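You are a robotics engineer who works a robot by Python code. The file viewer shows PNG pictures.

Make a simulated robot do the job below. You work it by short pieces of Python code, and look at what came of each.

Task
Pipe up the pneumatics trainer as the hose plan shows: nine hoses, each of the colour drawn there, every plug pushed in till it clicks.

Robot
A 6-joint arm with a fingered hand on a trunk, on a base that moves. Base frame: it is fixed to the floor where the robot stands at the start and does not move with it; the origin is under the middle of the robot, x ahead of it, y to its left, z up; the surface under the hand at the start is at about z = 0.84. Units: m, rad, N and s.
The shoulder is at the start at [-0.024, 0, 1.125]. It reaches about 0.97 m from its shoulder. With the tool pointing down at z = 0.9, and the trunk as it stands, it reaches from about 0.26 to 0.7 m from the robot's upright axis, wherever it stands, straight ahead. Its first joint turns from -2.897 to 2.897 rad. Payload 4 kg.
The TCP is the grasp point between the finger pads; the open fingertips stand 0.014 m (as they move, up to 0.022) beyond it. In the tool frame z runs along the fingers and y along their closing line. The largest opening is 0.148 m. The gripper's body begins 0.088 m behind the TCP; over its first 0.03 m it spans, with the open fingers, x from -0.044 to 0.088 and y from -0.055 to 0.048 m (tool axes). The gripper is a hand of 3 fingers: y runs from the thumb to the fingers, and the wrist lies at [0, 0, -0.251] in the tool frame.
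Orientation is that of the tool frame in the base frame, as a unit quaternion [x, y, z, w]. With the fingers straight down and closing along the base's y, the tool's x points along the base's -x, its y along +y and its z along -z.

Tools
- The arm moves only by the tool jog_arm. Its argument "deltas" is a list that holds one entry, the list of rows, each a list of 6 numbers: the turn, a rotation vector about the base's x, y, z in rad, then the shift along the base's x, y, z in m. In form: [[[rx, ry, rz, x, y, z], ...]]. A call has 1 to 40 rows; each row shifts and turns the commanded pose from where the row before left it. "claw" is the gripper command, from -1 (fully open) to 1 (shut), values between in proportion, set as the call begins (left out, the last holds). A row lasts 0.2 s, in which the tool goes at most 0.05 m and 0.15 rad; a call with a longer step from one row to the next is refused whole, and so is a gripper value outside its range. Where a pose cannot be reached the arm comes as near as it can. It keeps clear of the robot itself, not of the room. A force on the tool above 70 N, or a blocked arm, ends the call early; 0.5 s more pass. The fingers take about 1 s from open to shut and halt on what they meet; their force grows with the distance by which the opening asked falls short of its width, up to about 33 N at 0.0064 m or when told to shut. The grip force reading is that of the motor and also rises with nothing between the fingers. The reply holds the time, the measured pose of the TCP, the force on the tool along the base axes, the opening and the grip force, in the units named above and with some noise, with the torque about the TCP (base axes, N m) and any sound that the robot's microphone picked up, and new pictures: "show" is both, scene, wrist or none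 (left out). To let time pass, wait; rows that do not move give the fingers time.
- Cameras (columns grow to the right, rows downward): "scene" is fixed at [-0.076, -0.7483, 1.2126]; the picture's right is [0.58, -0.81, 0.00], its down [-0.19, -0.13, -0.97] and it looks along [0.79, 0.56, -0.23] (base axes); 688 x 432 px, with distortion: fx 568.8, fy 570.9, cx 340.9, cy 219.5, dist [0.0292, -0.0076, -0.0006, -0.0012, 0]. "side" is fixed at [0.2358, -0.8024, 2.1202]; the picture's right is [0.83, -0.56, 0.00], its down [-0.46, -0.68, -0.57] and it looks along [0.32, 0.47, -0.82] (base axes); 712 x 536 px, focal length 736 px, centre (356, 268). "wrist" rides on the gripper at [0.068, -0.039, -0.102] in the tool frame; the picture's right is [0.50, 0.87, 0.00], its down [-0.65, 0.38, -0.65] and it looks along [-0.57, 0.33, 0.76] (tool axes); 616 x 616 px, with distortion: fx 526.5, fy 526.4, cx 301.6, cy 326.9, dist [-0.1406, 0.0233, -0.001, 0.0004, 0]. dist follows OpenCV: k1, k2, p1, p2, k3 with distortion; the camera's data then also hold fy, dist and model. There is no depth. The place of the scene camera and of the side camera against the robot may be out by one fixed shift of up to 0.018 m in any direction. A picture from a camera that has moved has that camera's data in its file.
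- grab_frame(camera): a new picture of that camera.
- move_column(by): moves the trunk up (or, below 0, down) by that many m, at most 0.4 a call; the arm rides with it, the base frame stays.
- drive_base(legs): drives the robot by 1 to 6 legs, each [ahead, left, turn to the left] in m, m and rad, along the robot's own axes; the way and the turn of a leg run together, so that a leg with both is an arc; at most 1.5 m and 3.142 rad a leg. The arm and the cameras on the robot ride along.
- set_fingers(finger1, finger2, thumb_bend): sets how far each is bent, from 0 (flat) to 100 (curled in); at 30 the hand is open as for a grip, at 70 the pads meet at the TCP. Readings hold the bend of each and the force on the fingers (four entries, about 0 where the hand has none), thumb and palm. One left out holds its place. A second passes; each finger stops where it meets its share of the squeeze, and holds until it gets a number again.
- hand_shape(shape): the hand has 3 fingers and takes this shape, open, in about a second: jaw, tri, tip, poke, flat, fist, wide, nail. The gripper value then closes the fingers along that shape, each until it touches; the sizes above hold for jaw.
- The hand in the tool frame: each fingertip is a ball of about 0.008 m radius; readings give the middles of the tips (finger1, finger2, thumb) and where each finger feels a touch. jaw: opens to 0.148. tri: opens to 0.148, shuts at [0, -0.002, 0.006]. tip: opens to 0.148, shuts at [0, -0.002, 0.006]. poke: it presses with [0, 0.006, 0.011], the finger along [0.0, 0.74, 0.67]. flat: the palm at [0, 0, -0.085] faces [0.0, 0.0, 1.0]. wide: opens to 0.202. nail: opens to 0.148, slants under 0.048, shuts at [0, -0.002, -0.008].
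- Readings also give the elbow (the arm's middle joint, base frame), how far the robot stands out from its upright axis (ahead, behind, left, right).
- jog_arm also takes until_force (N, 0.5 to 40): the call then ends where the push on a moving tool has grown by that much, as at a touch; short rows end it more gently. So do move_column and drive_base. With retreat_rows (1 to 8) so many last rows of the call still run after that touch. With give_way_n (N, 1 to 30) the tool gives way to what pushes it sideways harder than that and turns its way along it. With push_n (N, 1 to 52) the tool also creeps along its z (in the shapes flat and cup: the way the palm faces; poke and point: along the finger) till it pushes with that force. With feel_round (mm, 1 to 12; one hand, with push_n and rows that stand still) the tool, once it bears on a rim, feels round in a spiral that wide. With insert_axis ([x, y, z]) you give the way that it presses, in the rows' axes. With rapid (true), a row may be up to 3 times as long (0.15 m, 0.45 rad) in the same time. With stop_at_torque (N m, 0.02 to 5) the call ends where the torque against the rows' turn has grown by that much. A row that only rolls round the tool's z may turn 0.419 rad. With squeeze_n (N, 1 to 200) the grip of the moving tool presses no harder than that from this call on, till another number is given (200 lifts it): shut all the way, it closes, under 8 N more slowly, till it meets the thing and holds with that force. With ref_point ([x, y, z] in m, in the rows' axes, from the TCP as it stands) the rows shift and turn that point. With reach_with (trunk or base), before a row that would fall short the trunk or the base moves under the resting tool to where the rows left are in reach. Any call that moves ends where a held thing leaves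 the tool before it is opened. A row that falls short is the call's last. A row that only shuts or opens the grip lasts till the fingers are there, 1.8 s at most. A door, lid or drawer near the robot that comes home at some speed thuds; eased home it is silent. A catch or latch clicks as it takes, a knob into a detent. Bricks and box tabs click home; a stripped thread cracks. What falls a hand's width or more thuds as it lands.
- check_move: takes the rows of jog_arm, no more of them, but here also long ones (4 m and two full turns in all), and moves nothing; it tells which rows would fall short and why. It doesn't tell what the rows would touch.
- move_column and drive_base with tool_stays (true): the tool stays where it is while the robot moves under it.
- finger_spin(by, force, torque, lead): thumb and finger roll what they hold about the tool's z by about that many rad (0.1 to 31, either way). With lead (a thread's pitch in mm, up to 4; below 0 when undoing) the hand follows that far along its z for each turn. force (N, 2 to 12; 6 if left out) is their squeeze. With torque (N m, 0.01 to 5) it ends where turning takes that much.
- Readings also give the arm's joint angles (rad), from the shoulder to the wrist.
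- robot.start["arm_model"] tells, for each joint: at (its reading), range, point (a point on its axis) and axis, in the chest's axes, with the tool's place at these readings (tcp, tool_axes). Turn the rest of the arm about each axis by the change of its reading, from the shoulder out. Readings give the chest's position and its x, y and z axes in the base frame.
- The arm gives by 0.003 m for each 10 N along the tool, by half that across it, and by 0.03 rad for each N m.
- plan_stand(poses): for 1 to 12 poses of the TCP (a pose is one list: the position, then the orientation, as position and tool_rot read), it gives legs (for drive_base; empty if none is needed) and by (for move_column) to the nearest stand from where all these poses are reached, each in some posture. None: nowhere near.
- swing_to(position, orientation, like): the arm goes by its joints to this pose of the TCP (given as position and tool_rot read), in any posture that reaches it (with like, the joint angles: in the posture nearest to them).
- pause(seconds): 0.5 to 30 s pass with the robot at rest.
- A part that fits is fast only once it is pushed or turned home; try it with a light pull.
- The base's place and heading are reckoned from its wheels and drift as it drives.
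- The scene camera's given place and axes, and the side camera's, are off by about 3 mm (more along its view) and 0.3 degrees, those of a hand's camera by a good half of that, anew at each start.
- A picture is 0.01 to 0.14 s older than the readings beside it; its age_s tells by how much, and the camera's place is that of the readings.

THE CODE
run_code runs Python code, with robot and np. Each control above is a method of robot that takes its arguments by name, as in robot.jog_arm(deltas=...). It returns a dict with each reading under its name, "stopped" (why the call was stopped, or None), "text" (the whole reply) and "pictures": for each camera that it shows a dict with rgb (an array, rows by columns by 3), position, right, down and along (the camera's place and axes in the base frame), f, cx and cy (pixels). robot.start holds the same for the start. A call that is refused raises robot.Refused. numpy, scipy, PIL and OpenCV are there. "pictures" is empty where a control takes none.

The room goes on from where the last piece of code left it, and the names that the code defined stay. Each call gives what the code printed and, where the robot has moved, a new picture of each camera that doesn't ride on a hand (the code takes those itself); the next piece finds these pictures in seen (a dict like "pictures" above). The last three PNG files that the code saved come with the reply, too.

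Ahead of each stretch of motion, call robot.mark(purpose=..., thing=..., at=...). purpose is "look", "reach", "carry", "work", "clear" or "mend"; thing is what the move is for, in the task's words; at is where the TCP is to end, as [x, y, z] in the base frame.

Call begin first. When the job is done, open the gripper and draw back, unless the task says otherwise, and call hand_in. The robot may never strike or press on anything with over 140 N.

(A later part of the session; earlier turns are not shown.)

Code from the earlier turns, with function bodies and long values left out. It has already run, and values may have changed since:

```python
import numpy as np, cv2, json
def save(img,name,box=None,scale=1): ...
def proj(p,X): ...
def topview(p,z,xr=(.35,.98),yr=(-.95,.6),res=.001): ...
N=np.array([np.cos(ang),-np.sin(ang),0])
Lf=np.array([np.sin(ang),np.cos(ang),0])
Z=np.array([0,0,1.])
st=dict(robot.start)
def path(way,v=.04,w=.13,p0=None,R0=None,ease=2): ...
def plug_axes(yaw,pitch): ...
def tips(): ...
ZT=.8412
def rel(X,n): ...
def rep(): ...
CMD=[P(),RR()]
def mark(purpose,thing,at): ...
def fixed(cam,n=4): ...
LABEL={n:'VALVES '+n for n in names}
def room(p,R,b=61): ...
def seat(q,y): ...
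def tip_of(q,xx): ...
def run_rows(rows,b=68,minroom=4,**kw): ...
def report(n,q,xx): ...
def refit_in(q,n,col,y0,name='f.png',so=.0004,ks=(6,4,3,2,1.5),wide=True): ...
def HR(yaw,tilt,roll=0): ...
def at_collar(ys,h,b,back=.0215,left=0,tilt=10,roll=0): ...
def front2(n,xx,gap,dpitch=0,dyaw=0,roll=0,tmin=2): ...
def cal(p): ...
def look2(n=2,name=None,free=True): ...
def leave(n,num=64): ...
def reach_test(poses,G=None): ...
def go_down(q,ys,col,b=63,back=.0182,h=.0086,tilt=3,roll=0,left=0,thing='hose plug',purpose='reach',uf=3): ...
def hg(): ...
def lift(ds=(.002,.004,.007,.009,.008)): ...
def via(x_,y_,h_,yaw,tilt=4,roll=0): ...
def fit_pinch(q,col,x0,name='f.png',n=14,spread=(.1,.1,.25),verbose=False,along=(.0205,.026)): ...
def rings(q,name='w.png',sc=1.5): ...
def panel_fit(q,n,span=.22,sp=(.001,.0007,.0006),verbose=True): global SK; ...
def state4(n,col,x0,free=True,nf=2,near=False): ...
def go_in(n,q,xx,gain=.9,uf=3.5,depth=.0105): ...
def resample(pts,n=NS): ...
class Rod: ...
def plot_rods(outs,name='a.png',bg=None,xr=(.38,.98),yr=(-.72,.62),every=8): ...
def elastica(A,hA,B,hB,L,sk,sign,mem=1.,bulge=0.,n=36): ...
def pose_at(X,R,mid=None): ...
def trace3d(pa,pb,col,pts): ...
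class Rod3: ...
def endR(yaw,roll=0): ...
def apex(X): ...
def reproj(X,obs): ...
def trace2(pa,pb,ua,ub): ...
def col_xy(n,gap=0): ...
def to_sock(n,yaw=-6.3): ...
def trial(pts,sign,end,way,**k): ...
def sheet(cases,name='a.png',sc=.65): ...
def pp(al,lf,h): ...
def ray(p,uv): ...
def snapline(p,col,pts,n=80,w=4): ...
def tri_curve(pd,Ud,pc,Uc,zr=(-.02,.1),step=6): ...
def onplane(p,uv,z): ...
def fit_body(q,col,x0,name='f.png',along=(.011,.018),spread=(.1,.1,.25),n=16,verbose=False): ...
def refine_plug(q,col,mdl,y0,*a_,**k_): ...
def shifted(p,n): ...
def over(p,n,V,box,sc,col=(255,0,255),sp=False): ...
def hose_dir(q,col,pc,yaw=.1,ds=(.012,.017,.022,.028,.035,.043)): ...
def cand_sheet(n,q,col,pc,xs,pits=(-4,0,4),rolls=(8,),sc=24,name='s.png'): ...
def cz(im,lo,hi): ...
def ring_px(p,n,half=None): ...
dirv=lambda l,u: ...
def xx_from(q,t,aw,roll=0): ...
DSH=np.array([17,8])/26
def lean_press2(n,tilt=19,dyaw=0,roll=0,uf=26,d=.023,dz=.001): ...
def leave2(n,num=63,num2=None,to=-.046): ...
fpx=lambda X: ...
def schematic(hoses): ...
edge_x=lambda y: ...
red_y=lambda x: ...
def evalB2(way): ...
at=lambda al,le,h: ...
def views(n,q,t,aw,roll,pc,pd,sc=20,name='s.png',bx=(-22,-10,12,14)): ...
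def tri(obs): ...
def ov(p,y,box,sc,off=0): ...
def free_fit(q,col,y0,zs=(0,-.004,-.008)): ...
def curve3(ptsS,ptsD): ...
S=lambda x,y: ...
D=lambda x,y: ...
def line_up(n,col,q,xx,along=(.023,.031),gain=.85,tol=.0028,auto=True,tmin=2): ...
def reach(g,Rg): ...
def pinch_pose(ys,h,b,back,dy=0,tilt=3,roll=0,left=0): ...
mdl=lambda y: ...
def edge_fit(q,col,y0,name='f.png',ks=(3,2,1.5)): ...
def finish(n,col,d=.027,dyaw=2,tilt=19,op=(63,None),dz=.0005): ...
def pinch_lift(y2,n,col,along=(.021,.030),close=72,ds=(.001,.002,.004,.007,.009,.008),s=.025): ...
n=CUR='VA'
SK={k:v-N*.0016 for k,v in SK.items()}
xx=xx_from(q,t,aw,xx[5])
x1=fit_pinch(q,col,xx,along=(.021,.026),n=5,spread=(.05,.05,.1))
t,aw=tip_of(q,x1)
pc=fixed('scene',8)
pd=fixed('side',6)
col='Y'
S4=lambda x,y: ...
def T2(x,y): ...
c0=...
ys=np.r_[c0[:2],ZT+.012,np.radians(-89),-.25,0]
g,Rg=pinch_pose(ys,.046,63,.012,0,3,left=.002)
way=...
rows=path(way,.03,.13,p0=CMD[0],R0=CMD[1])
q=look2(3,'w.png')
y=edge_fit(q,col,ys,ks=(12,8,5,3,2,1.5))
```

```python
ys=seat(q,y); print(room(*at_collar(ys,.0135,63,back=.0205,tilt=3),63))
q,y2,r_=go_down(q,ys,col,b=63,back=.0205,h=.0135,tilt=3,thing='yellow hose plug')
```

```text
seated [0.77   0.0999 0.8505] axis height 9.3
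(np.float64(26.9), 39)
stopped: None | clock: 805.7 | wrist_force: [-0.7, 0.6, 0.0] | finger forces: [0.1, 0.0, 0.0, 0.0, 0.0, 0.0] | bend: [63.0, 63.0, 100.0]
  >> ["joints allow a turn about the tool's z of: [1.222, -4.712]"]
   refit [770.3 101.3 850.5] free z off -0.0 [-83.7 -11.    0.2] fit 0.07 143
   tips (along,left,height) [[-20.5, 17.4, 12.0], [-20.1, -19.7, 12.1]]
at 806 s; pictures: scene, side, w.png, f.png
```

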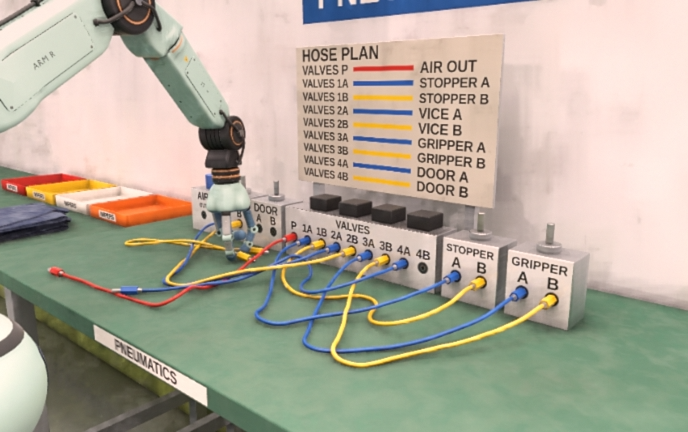

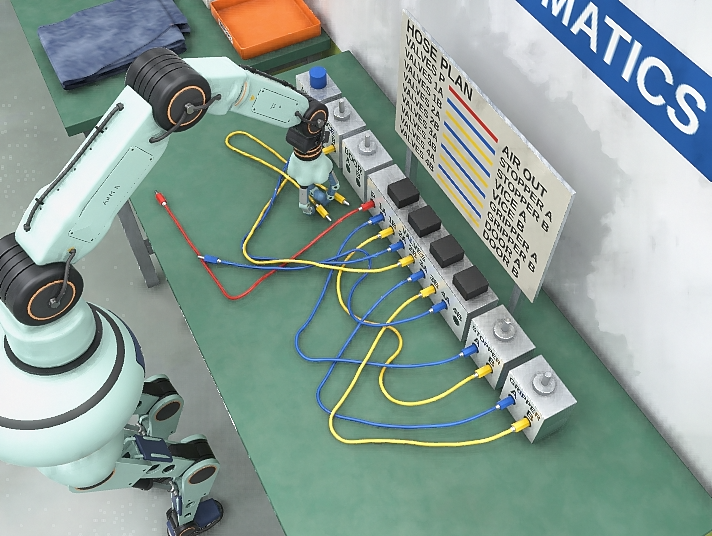

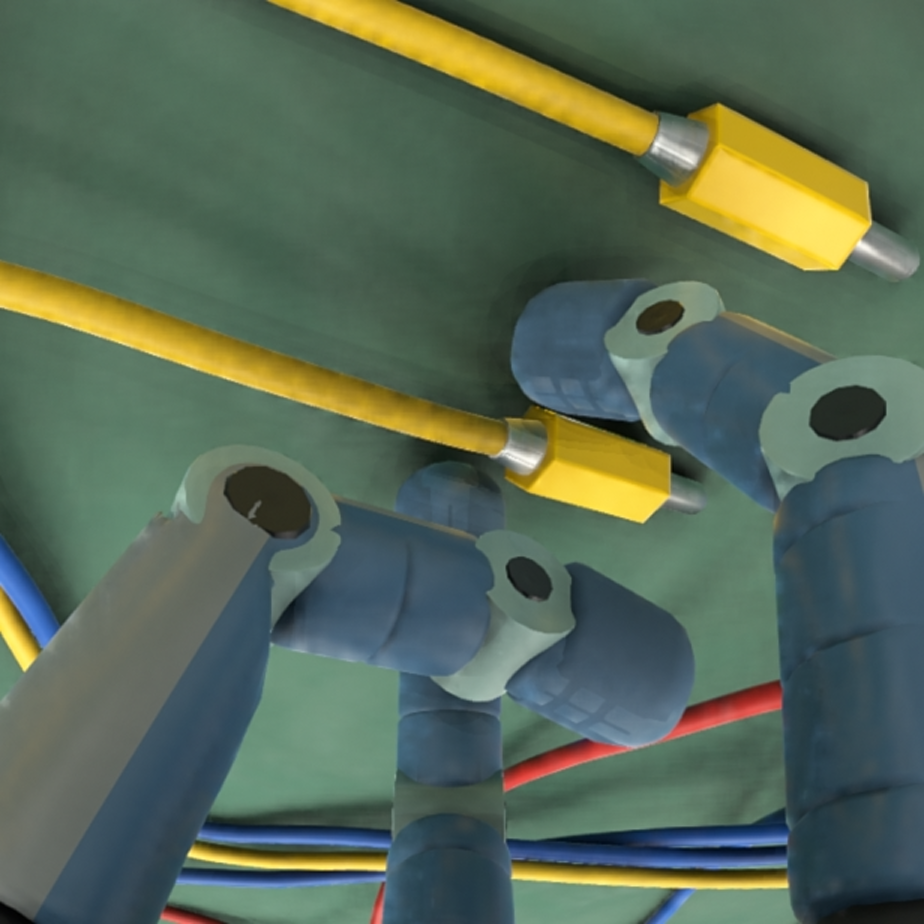

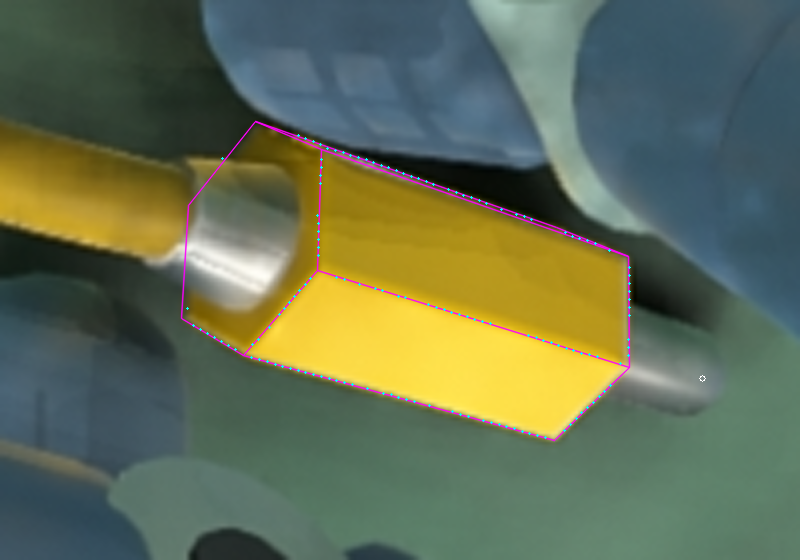

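```python
q,xx=pinch_lift(y2,'4B',col,along=(.021,.029))
```

```text
[[0.0087, 0.0028, 0.0058], [-0.0095, 0.0033, 0.0054], [0.0013, 0.0277, -0.0384]] 9.1 [0.0, 0.0, 0.0, 0.0, 0.0, 0.0] [-0.3, -0.9, -0.5]
stopped: None | clock: 808.6 | position: [0.7662, 0.131, 0.8908] | wrist_force: [0.0, -0.7, 0.3] | bend: [69.0, 69.0, 100.0] | finger forces: [0.1, 0.0, 0.1, 0.0, 0.1, 0.1] | fingertips: [[0.0087, 0.0028, 0.0058], [-0.0095, 0.0033, 0.0054], [0.0013, 0.0277, -0.0384]]
  >> ["joints allow a turn about the tool's z of: [1.222, -4.538]"]
half gap 9.1
   pinch fit: along,left,up [25.1  0.1  1.6] yaw,pitch,roll [-3.7 11.2  1.8] fit 0.05 69 cost 786 sd [0.7 0.4 0.9 0.5 0.6 0.7]
at 809 s; pictures: scene, side, w.png, f.png
```

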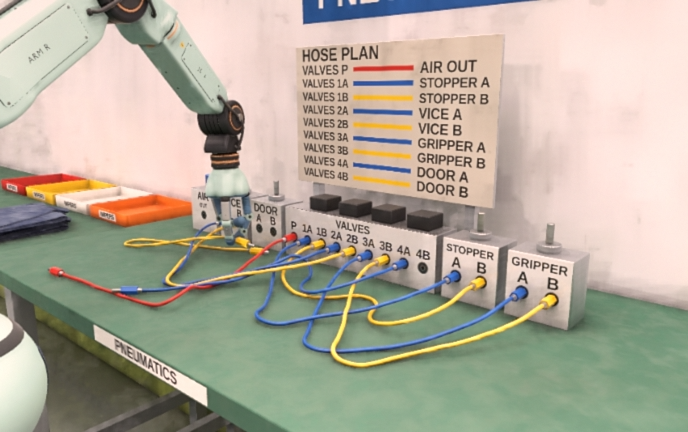

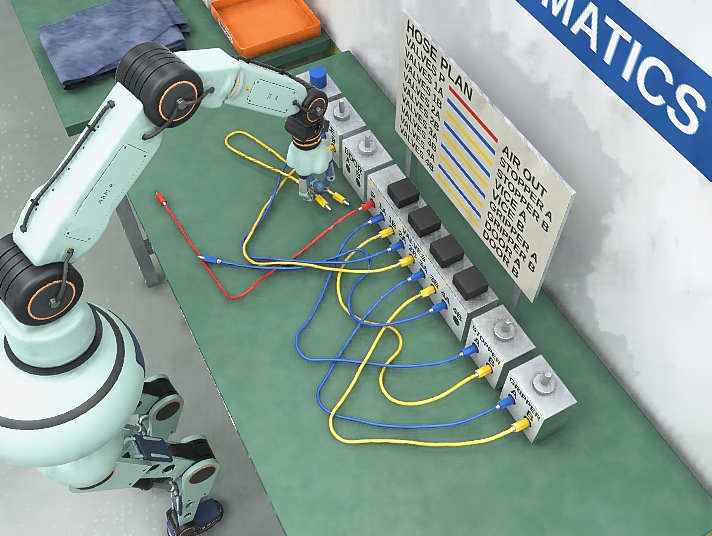

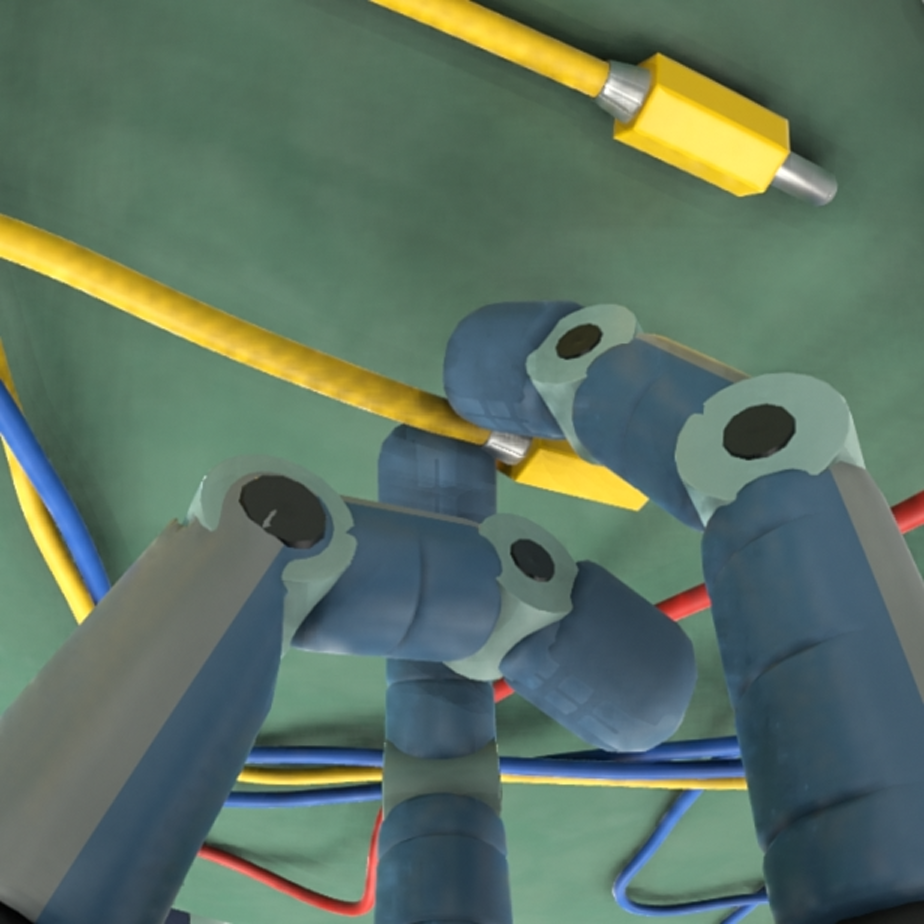

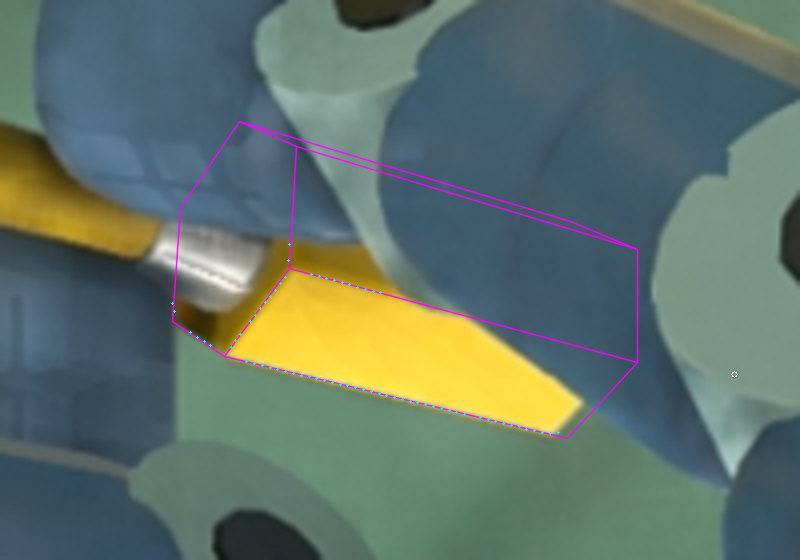

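```python
n=CUR='4B'; mark('carry','yellow plug to '+LABEL[n],SK[n]-N*.06)
way=[via(.735,.13,.075,-92,4),via(.62,.14,.085,-115,4),via(.52,.10,.085,-128,4),via(.495,-.02,.085,-115,4),via(.51,-.13,.085,-100,4)]
r=run_rows(path(way,.024,.10,p0=CMD[0],R0=CMD[1]),b=69)
pc=fixed('scene',8); pd=fixed('side',6); q=look2(2,'w.png')
save(cv2.resize(pc['rgb'][205:320,40:340],None,fx=4.8,fy=4.8,interpolation=cv2.INTER_CUBIC),'s.png')
```

```text
23 rows, least room 47.4 every row is in reach
stopped: None | clock: 813.7 | wrist_force: [0.6, -0.3, 0.2] | bend: [69.0, 69.0, 100.0] | finger forces: [0.0, 0.1, 0.1, 0.0, 0.0, 0.1] | fingertips: [[0.0087, 0.0028, 0.0058], [-0.0095, 0.0033, 0.0054], [0.0013, 0.0277, -0.0384]] | joint angles: [0.475, 0.222, 0.0, 2.302, -0.016, 0.482, 1.295]
  >> ["joints allow a turn about the tool's z of: [1.745, -4.189]"]
at 814 s; pictures: scene, side, w.png, s.png
```

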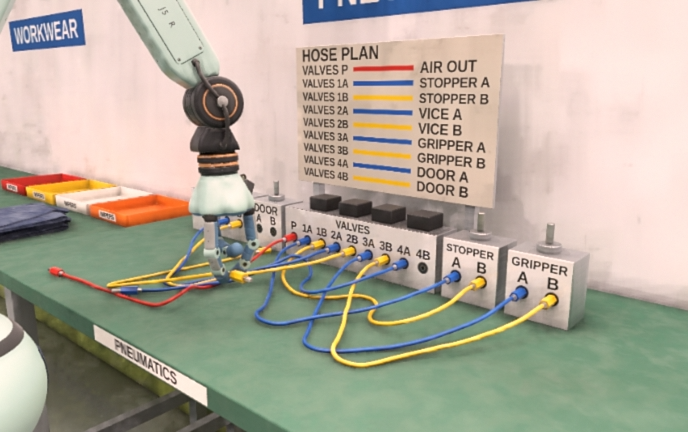

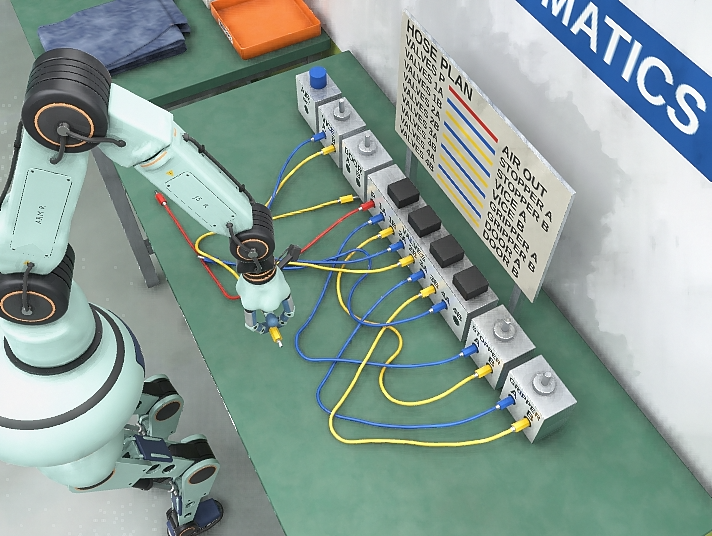

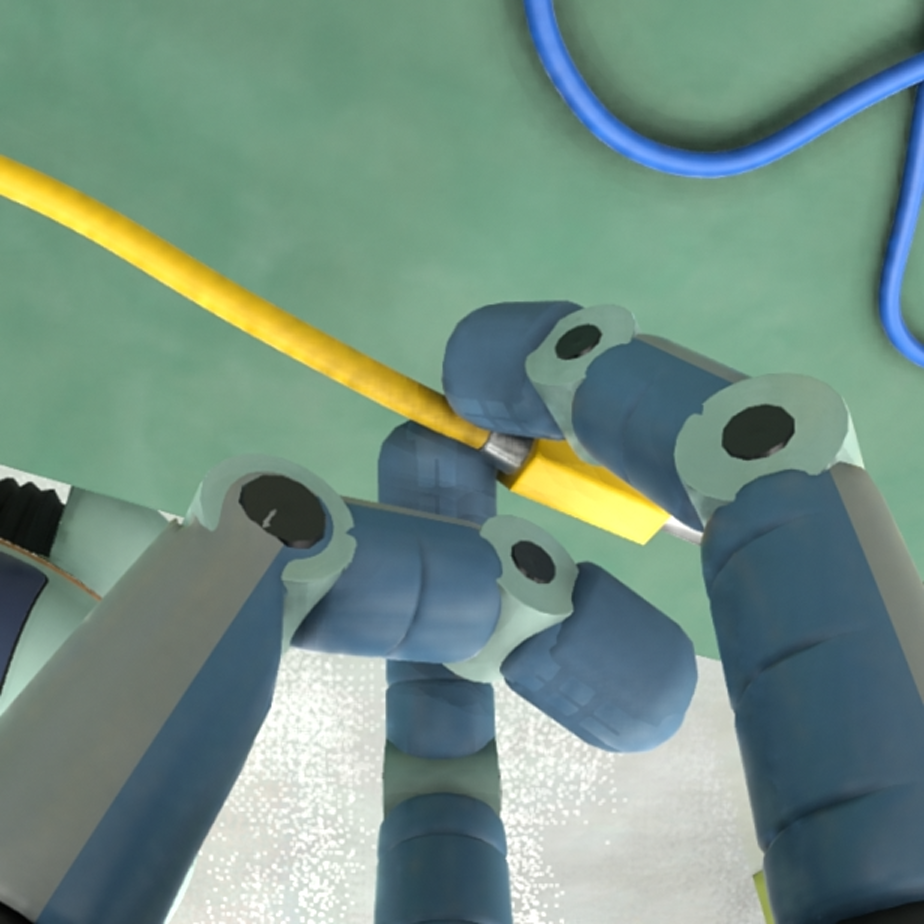

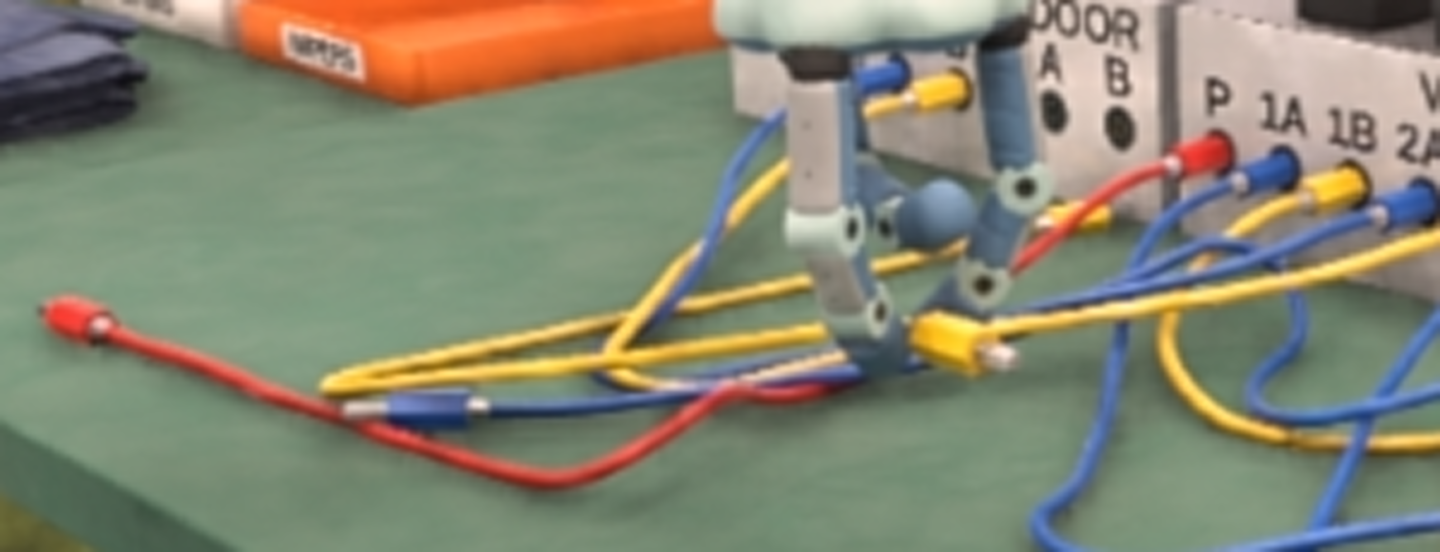

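```python
way=[via(.525,-.11,.15,-92,12),via(.55,-.075,.23,-82,20),via(.575,-.10,.275,-78,24),via(.595,-.18,.26,-75,22)]
r=run_rows(path(way,.026,.10,p0=CMD[0],R0=CMD[1]),b=69)
pc=fixed('scene',8); pd=fixed('side',6); q=look2(2,'w.png')
save(cv2.resize(pc['rgb'][185:320,40:340],None,fx=4.8,fy=4.8,interpolation=cv2.INTER_CUBIC),'s.png')
```

```text
14 rows, least room 249.0 every row is in reach
stopped: None | clock: 817.1 | wrist_force: [0.6, -0.5, -1.0] | bend: [69.0, 70.0, 100.0] | finger forces: [0.0, 0.1, 0.1, 0.1, 0.0, 0.0] | fingertips: [[0.0087, 0.0028, 0.0058], [-0.0095, 0.0033, 0.0054], [0.0013, 0.0277, -0.0384]] | joint angles: [0.374, 0.014, 0.0, 2.0, -0.361, 0.808, 1.178]
  >> ["joints allow a turn about the tool's z of: [1.745, -4.189]"]
at 817 s; pictures: scene, side, w.png, s.png
```

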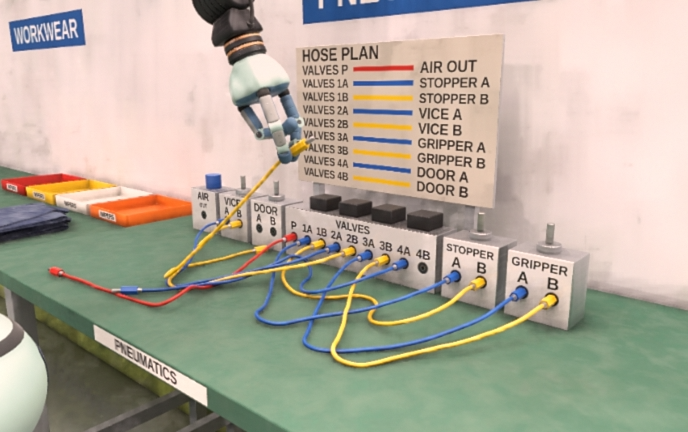

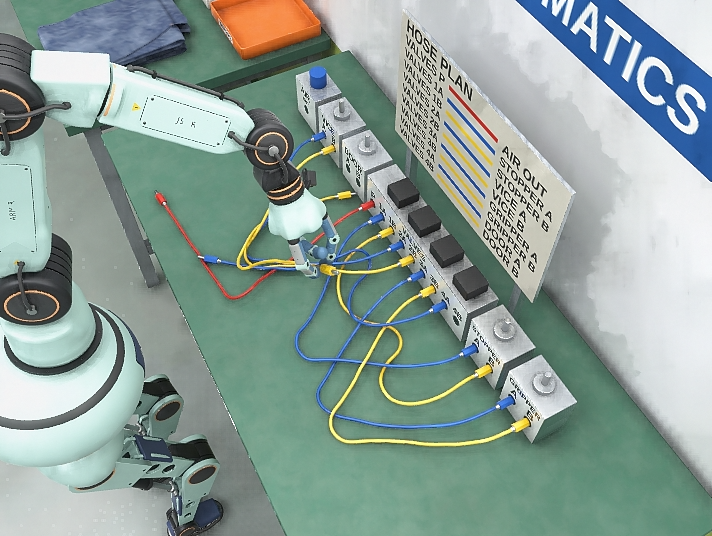

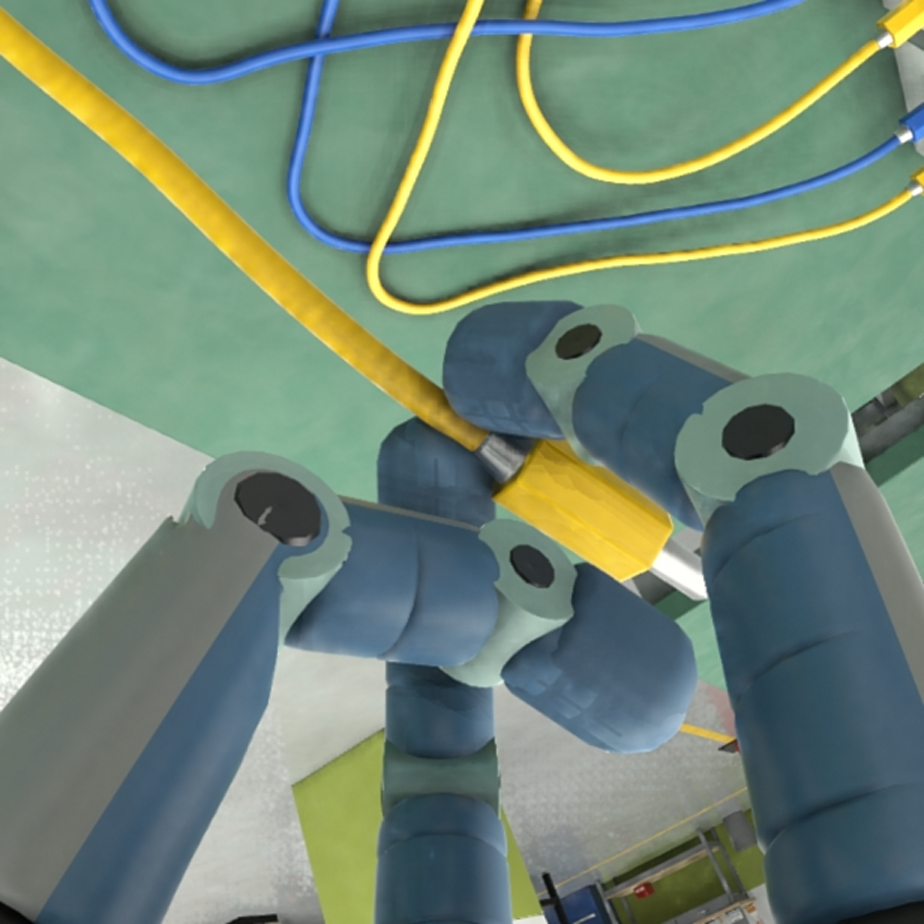

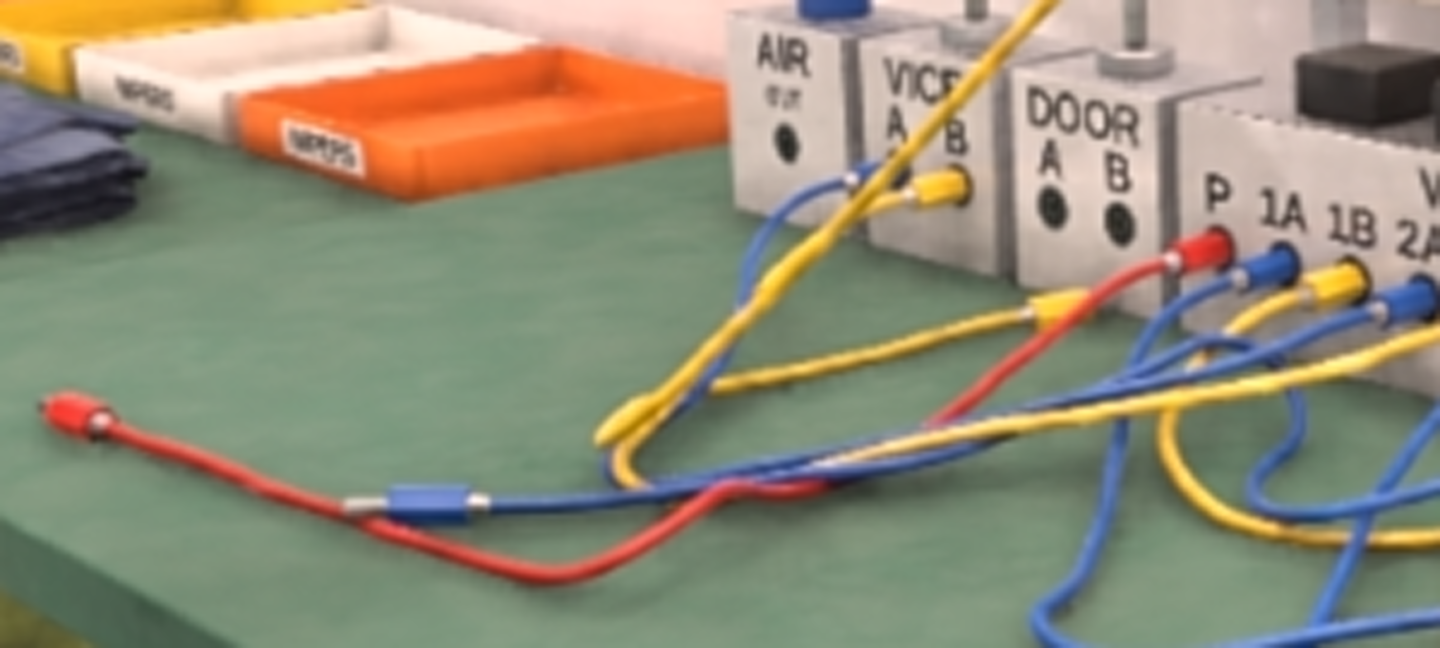

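```python
x1=fit_pinch(q,col,xx+[0,0,0,.15,-.3,0],along=(.021,.029),spread=(.15,.2,.3))
xm=xx.copy(); mid=np.array(st['fingertips'])[:2].mean(0); xm[3]=.12; xm[4]=.03; xm[:3]=mid+.025*plug_axes(np.pi/2+xm[3],xm[4])[0]
pe,Re=front2(n,xm,.020,tmin=3); mark('carry','yellow plug to '+LABEL[n],pe)
way=[via(.62,-.26,.18,-62,16),via(.66,-.335,.10,-35,8),via(.705,-.315,.066,-3,4),(pe,Re)]
r=run_rows(path(way,.024,.10,p0=CMD[0],R0=CMD[1]),b=69)
q=look2(2,'w.png'); panel_fit(q,n); x1=fit_pinch(q,col,xm,along=(.021,.029),spread=(.15,.2,.3))
if x1 is not None: report(n,q,x1)
```

```text
pinch fit: along,left,up [26.5 -0.2  1.2] yaw,pitch,roll [ 4.1 -9.4 21.5] fit 0.1 103 cost 1691 sd [0.2 0.2 0.3 0.3 0.4 0.3]
21 rows, least room 46.1 every row is in reach
stopped: None | clock: 821.8 | wrist_force: [-0.4, -0.4, 0.7] | bend: [69.0, 69.0, 100.0] | finger forces: [0.0, 0.1, 0.0, 0.1, 0.0, 0.0] | fingertips: [[0.0093, 0.0039, 0.0057], [-0.0095, 0.0033, 0.0054], [0.0013, 0.0277, -0.0384]] | joint angles: [0.562, 0.852, 0.0, 1.223, 0.113, 0.909, -0.51]
  >> ["joints allow a turn about the tool's z of: [3.491, -2.443]"]
   ring arcs {'4A': 10, 'SA': 22, 'GA': 6} shift [-1.4  0.3  0.7]
   pinch fit: along,left,up [24.7 -0.1  1.8] yaw,pitch,roll [10.2 -9.  13.4] fit 0.06 106 cost 2556 sd [0.2 0.3 0.4 0.3 0.4 0.2]
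tip rel 4B [-24.2  -1.5  10.2] meets face at [-5.9 15.4] dir left,up deg [-10.  12.] room 46.8
   grip along,below 24.7 1.8
at 822 s; pictures: scene, side, w.png, f.png
```

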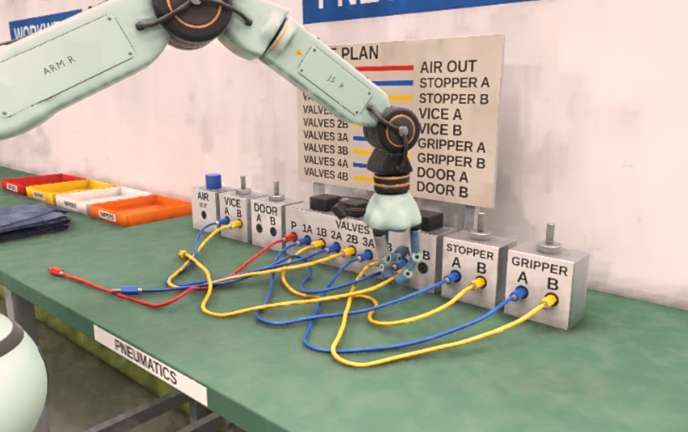

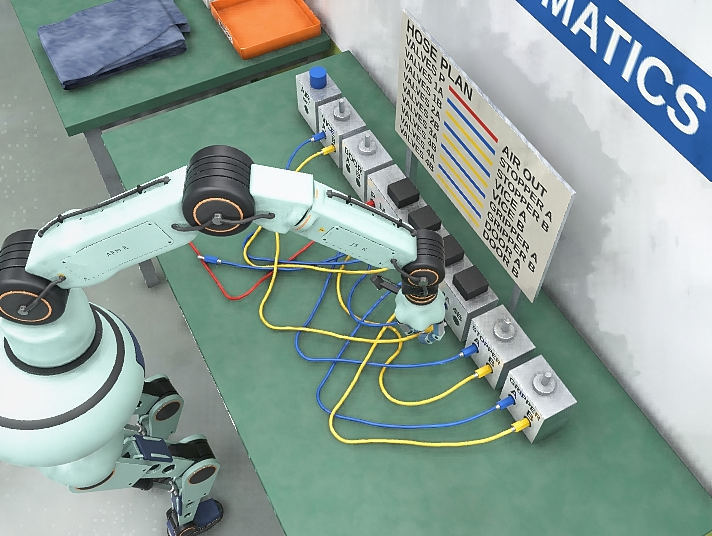

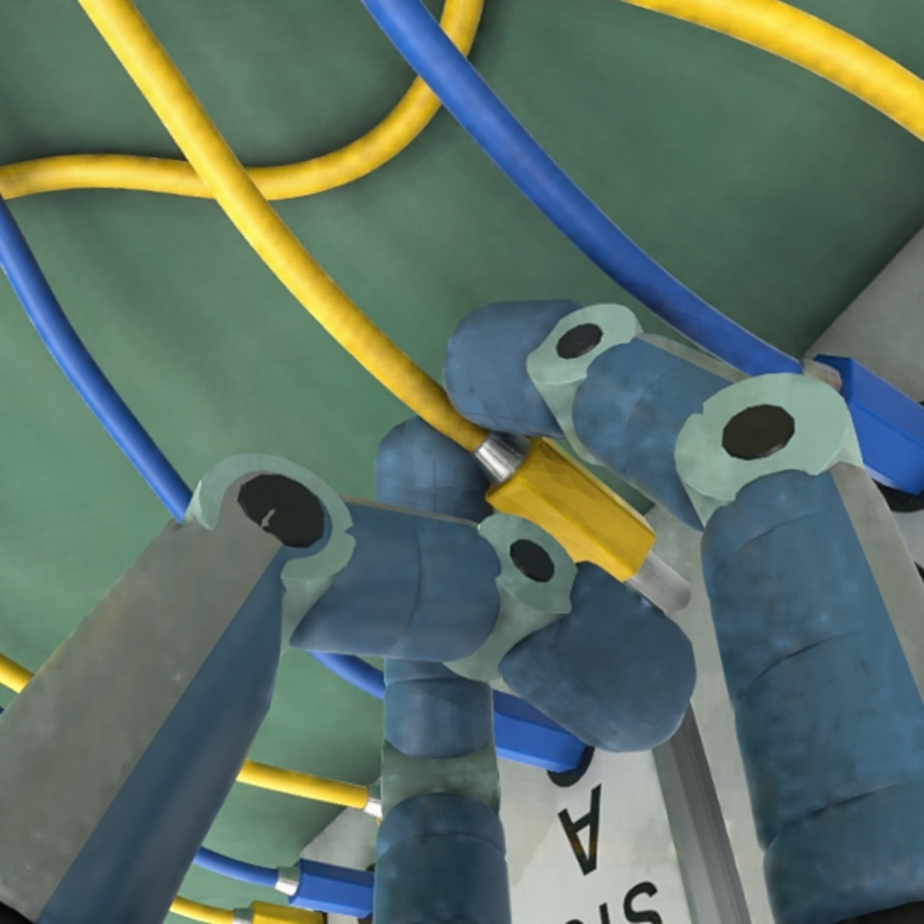

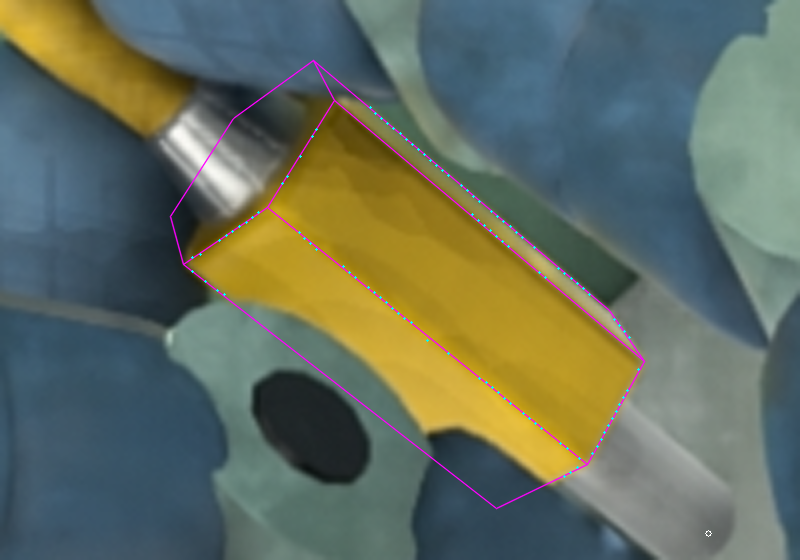

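```python
q,xx,dep=line_up(n,col,q,x1,along=(.022,.028),tmin=-3,tol=.0026)
```

```text
room (np.float64(22.8), 21)
   ring arcs {'4A': 6, '4B': 14, 'SB': 36, 'GA': 23} shift [-1.4 -0.1  0.3]
   pinch fit: along,left,up [24.7 -0.   1.9] yaw,pitch,roll [12.6 -9.2 21.2] fit 0.05 151 cost 2690 sd [0.2 0.2 0.3 0.2 0.3 0.2]
tip rel 4B [-3.5 -1.6  0.4] meets face at [-1.9  0.7] dir left,up deg [-4.1  6. ] room 22.9
   grip along,below 24.7 1.9
stopped: stopped in row 7: the force on the tool changed by as much as was asked; the commanded pose now lies on the row's line, as far along as the tool got | clock: 825.5 | wrist_force: [-3.0, 0.4, 0.3] | bend: [68.0, 71.0, 100.0] | finger forces: [0.0, 1.6, 0.0, 0.1, 0.0, 0.1] | fingertips: [[0.0133, 0.0031, 0.0067], [-0.0046, 0.0012, 0.0049], [0.0001, 0.028, -0.0377]]
  >> ['touch: [-, [-0.0058, 0.01, 0.0024], -]', "joints allow a turn about the tool's z of: [3.491, -2.269]", "stopped in row 7: the force on the tool changed by as much as was asked; the commanded pose now lies on the row's line, as far along as the tool got"]
   tips rel [-51.    7.4  -6.4] thumb [-22.6   6.6  35.7] F(N,L,Z) [-3.   0.1  0.3]
   depth by travel 2.6
   pinch fit: along,left,up [25.5 -0.7  2.6] yaw,pitch,roll [15.5 -9.1 20.4] fit 0.08 123 cost 2515 sd [0.2 0.2 0.3 0.2 0.4 0.2]
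tip rel 4B [2.6 0.7 1.3] meets face at [1.  1.1] dir left,up deg [-7.1  5.9] room 15.0
   grip along,below 25.5 2.7
at 825 s; pictures: scene, side, w.png, f.png
```

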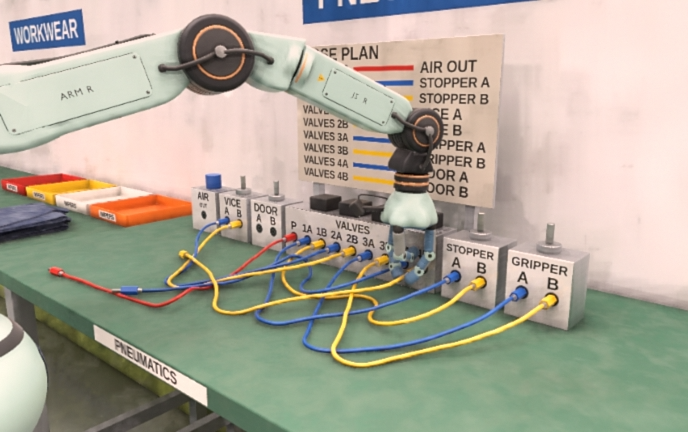

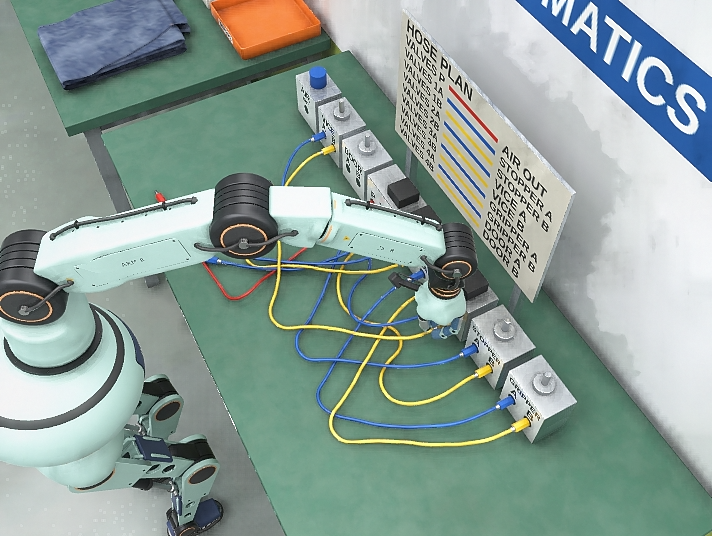

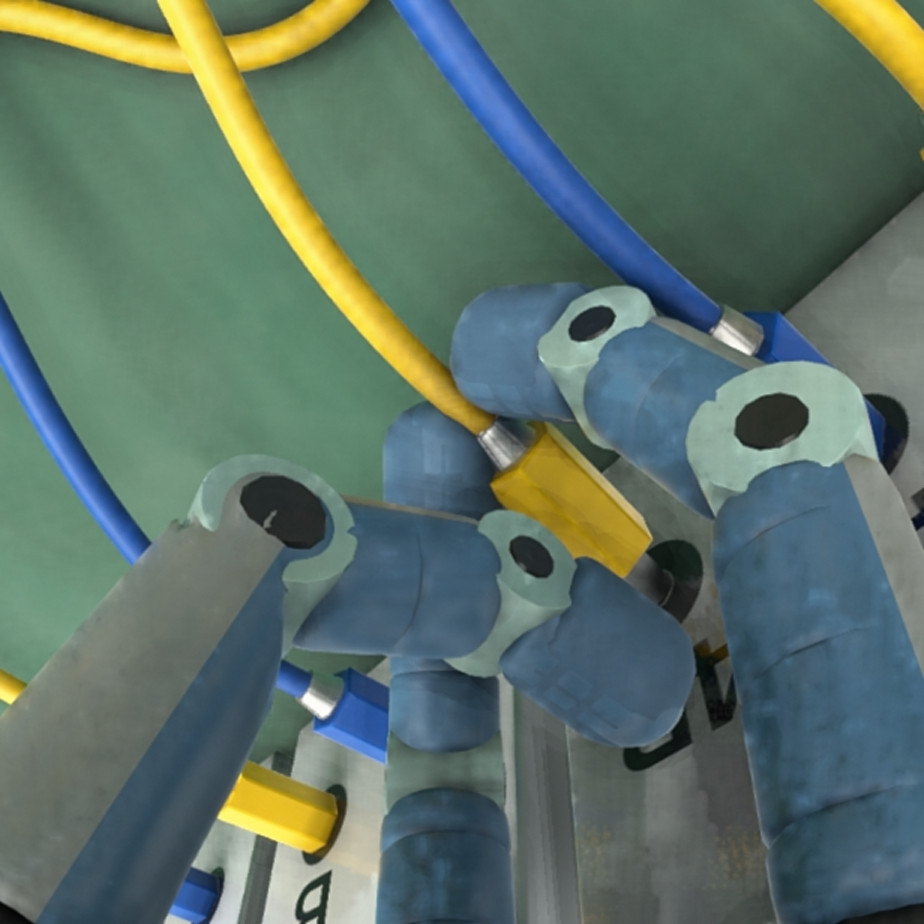

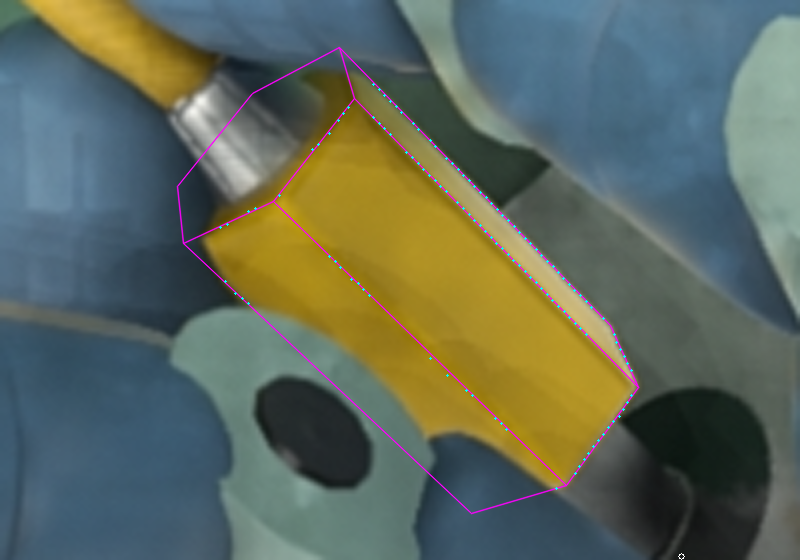

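```python
import inspect
q=look2(2,'w.png',free=False)
x2=fit_pinch(q,col,xx,along=(.023,.031),n=5,spread=(.05,.05,.1))
report(n,q,x2); rep()
print(st['wrist_force'],st['fingertips'])
```

```text
pinch fit: along,left,up [25.6 -0.7  2.3] yaw,pitch,roll [15.4 -9.2 20.3] fit 0.07 130 cost 2487 sd [0.2 0.2 0.3 0.2 0.4 0.2]
tip rel 4B [2.7 0.6 1.3] meets face at [1. 1.] dir left,up deg [-7.   6.1] room 15.0
   grip along,below 25.6 2.5
   tips rel [-51.    7.4  -6.4] thumb [-22.6   6.6  35.7] F(N,L,Z) [-3.   0.1  0.3]
[-3.0, 0.4, 0.3] [[0.0133, 0.0031, 0.0067], [-0.0046, 0.0012, 0.0049], [0.0001, 0.028, -0.0377]]
at 825 s; pictures: w.png, f.png
```

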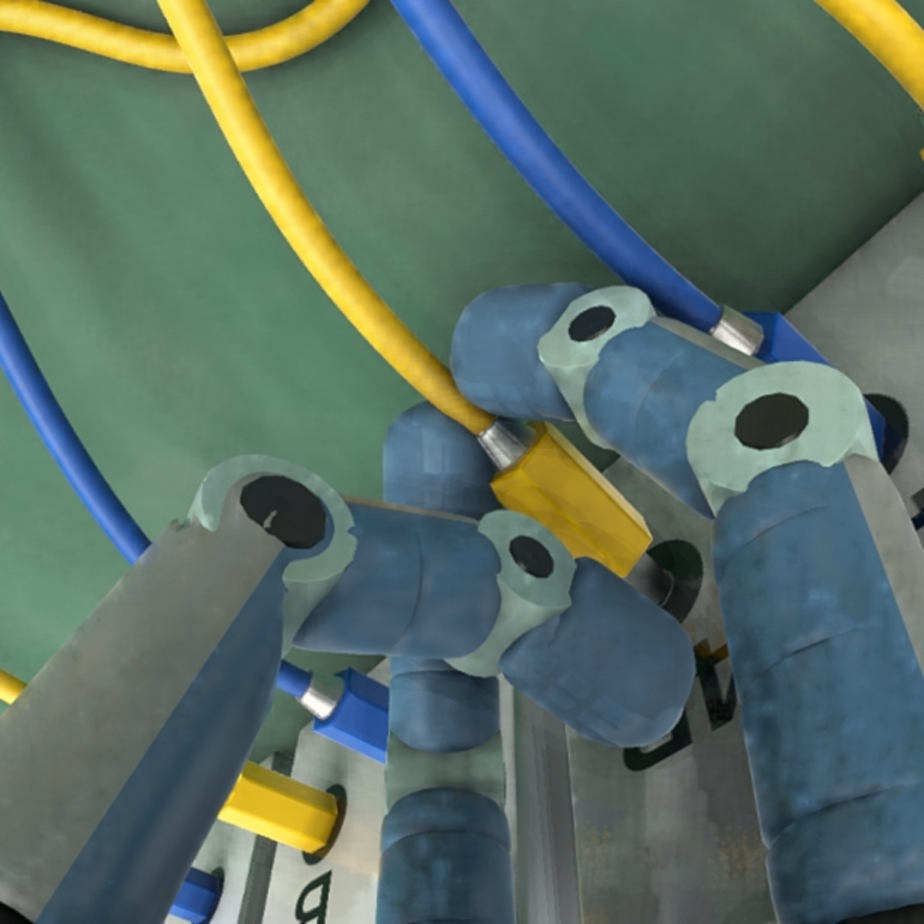

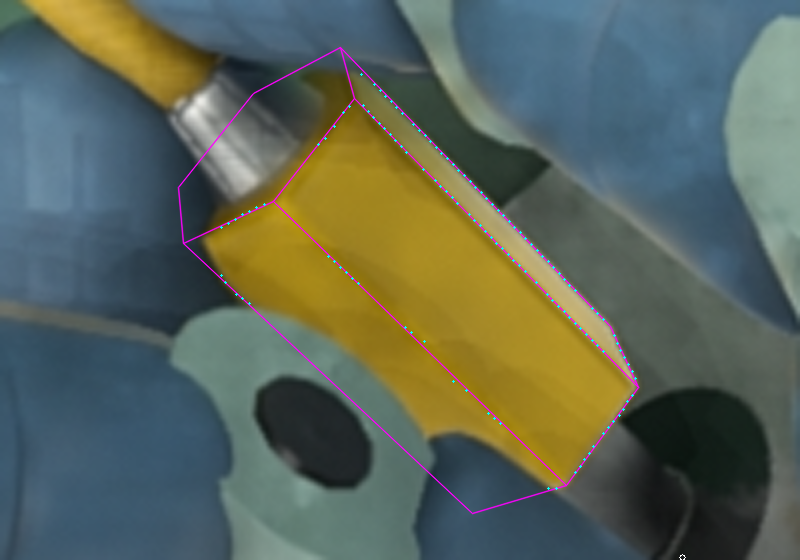

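```python
ok,q=finish(n,col,d=.0262,dyaw=4,dz=-.001)
```

```text
room at end (np.float64(16.3), 24)
stopped: None | clock: 829.2 | wrist_force: [-18.1, 2.9, 0.2] | bend: [73.0, 70.0, 100.0] | finger forces: [14.8, 4.8, 0.0, 0.0, 0.1, 0.1] | fingertips: [[0.0067, -0.009, 0.0014], [-0.0068, 0.002, 0.0044], [0.0006, 0.0277, -0.0385]]
  >> ['touch: [[0.0105, -0.0019, -0.0008], [-0.004, 0.0043, 0.0006], -]', "joints allow a turn about the tool's z of: [3.84, -2.094]"]
   tips rel [-34.6  -1.6  -2.1] thumb [-18.3   0.3  47.1] F(N,L,Z) [-18.3   0.9   0.2]
snap False
at 830 s; pictures: scene, side, w.png
```

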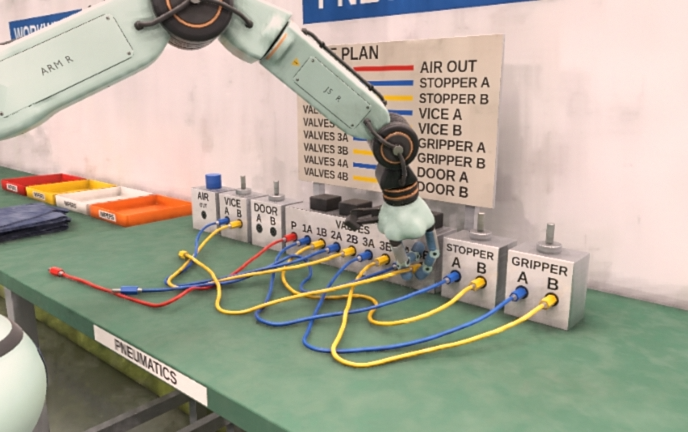

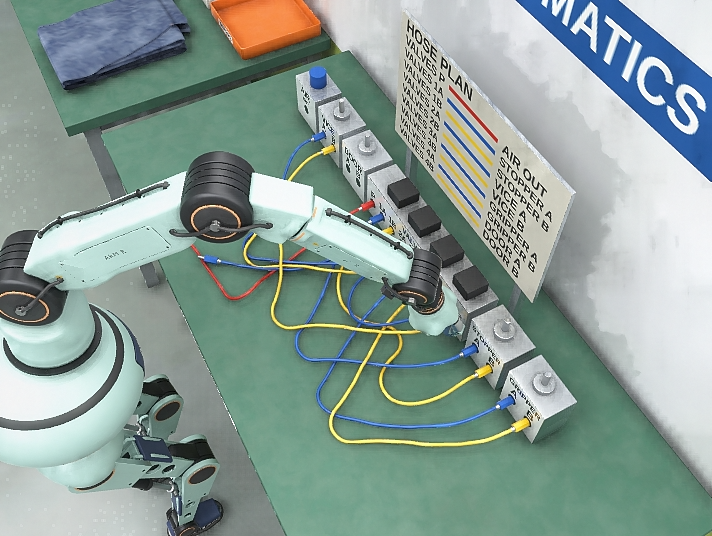

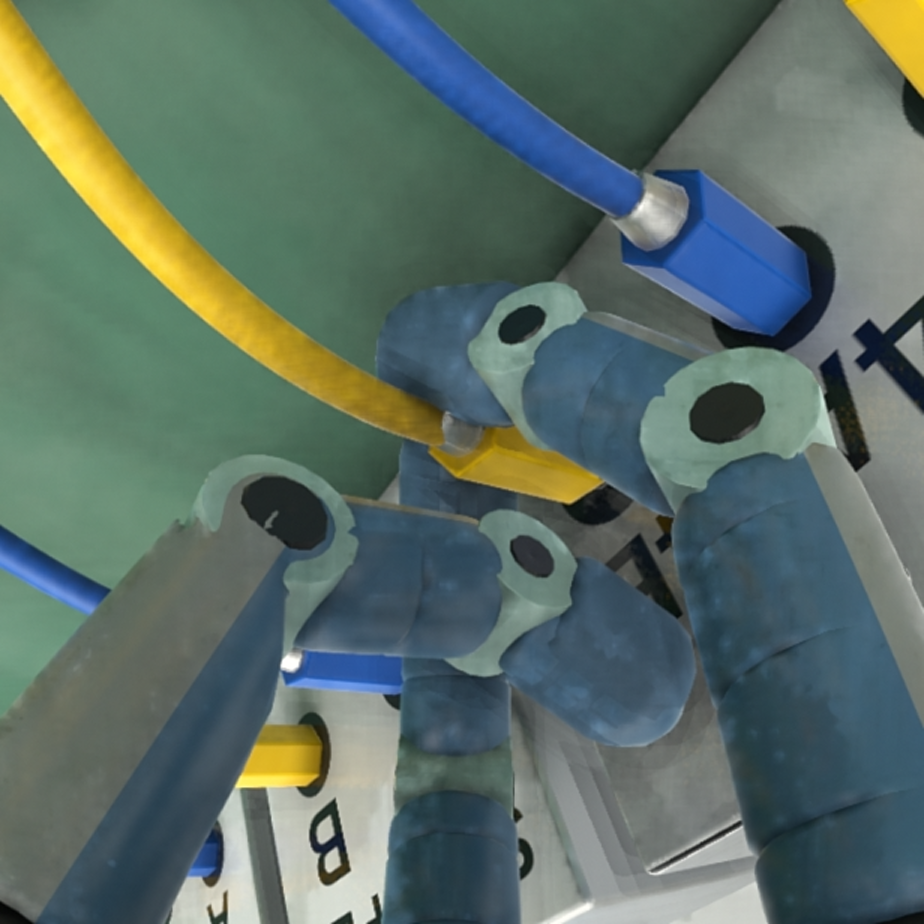

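```python
panel_fit(q,n)
y,c,a=refit_in(q,n,col,[.010,.15,0,.3,0,0])
t=tips(); print([(rel(t_,n)*1e3).round(1) for t_ in t])
print('rear',(rel(c-a*.014,n)*1e3).round(1))
```

```text
ring arcs {'3B': 10, '4A': 25, '4B': 20, 'SA': 7, 'SB': 35, 'GA': 2} shift [-0.7  1.4  1.1]
4B depth 9.5 left,up,roll [-1.9 -4.2 12.2] off [-0.3  0. ] fit 0.07 90
[array([-41.5,   3.2,  -3.2]), array([-29.2,  -9.4,  -2.5]), array([-19. ,  -1.2,  46.3])]
rear [-34.4   0.8   2.5]
at 830 s; pictures: f.png
```

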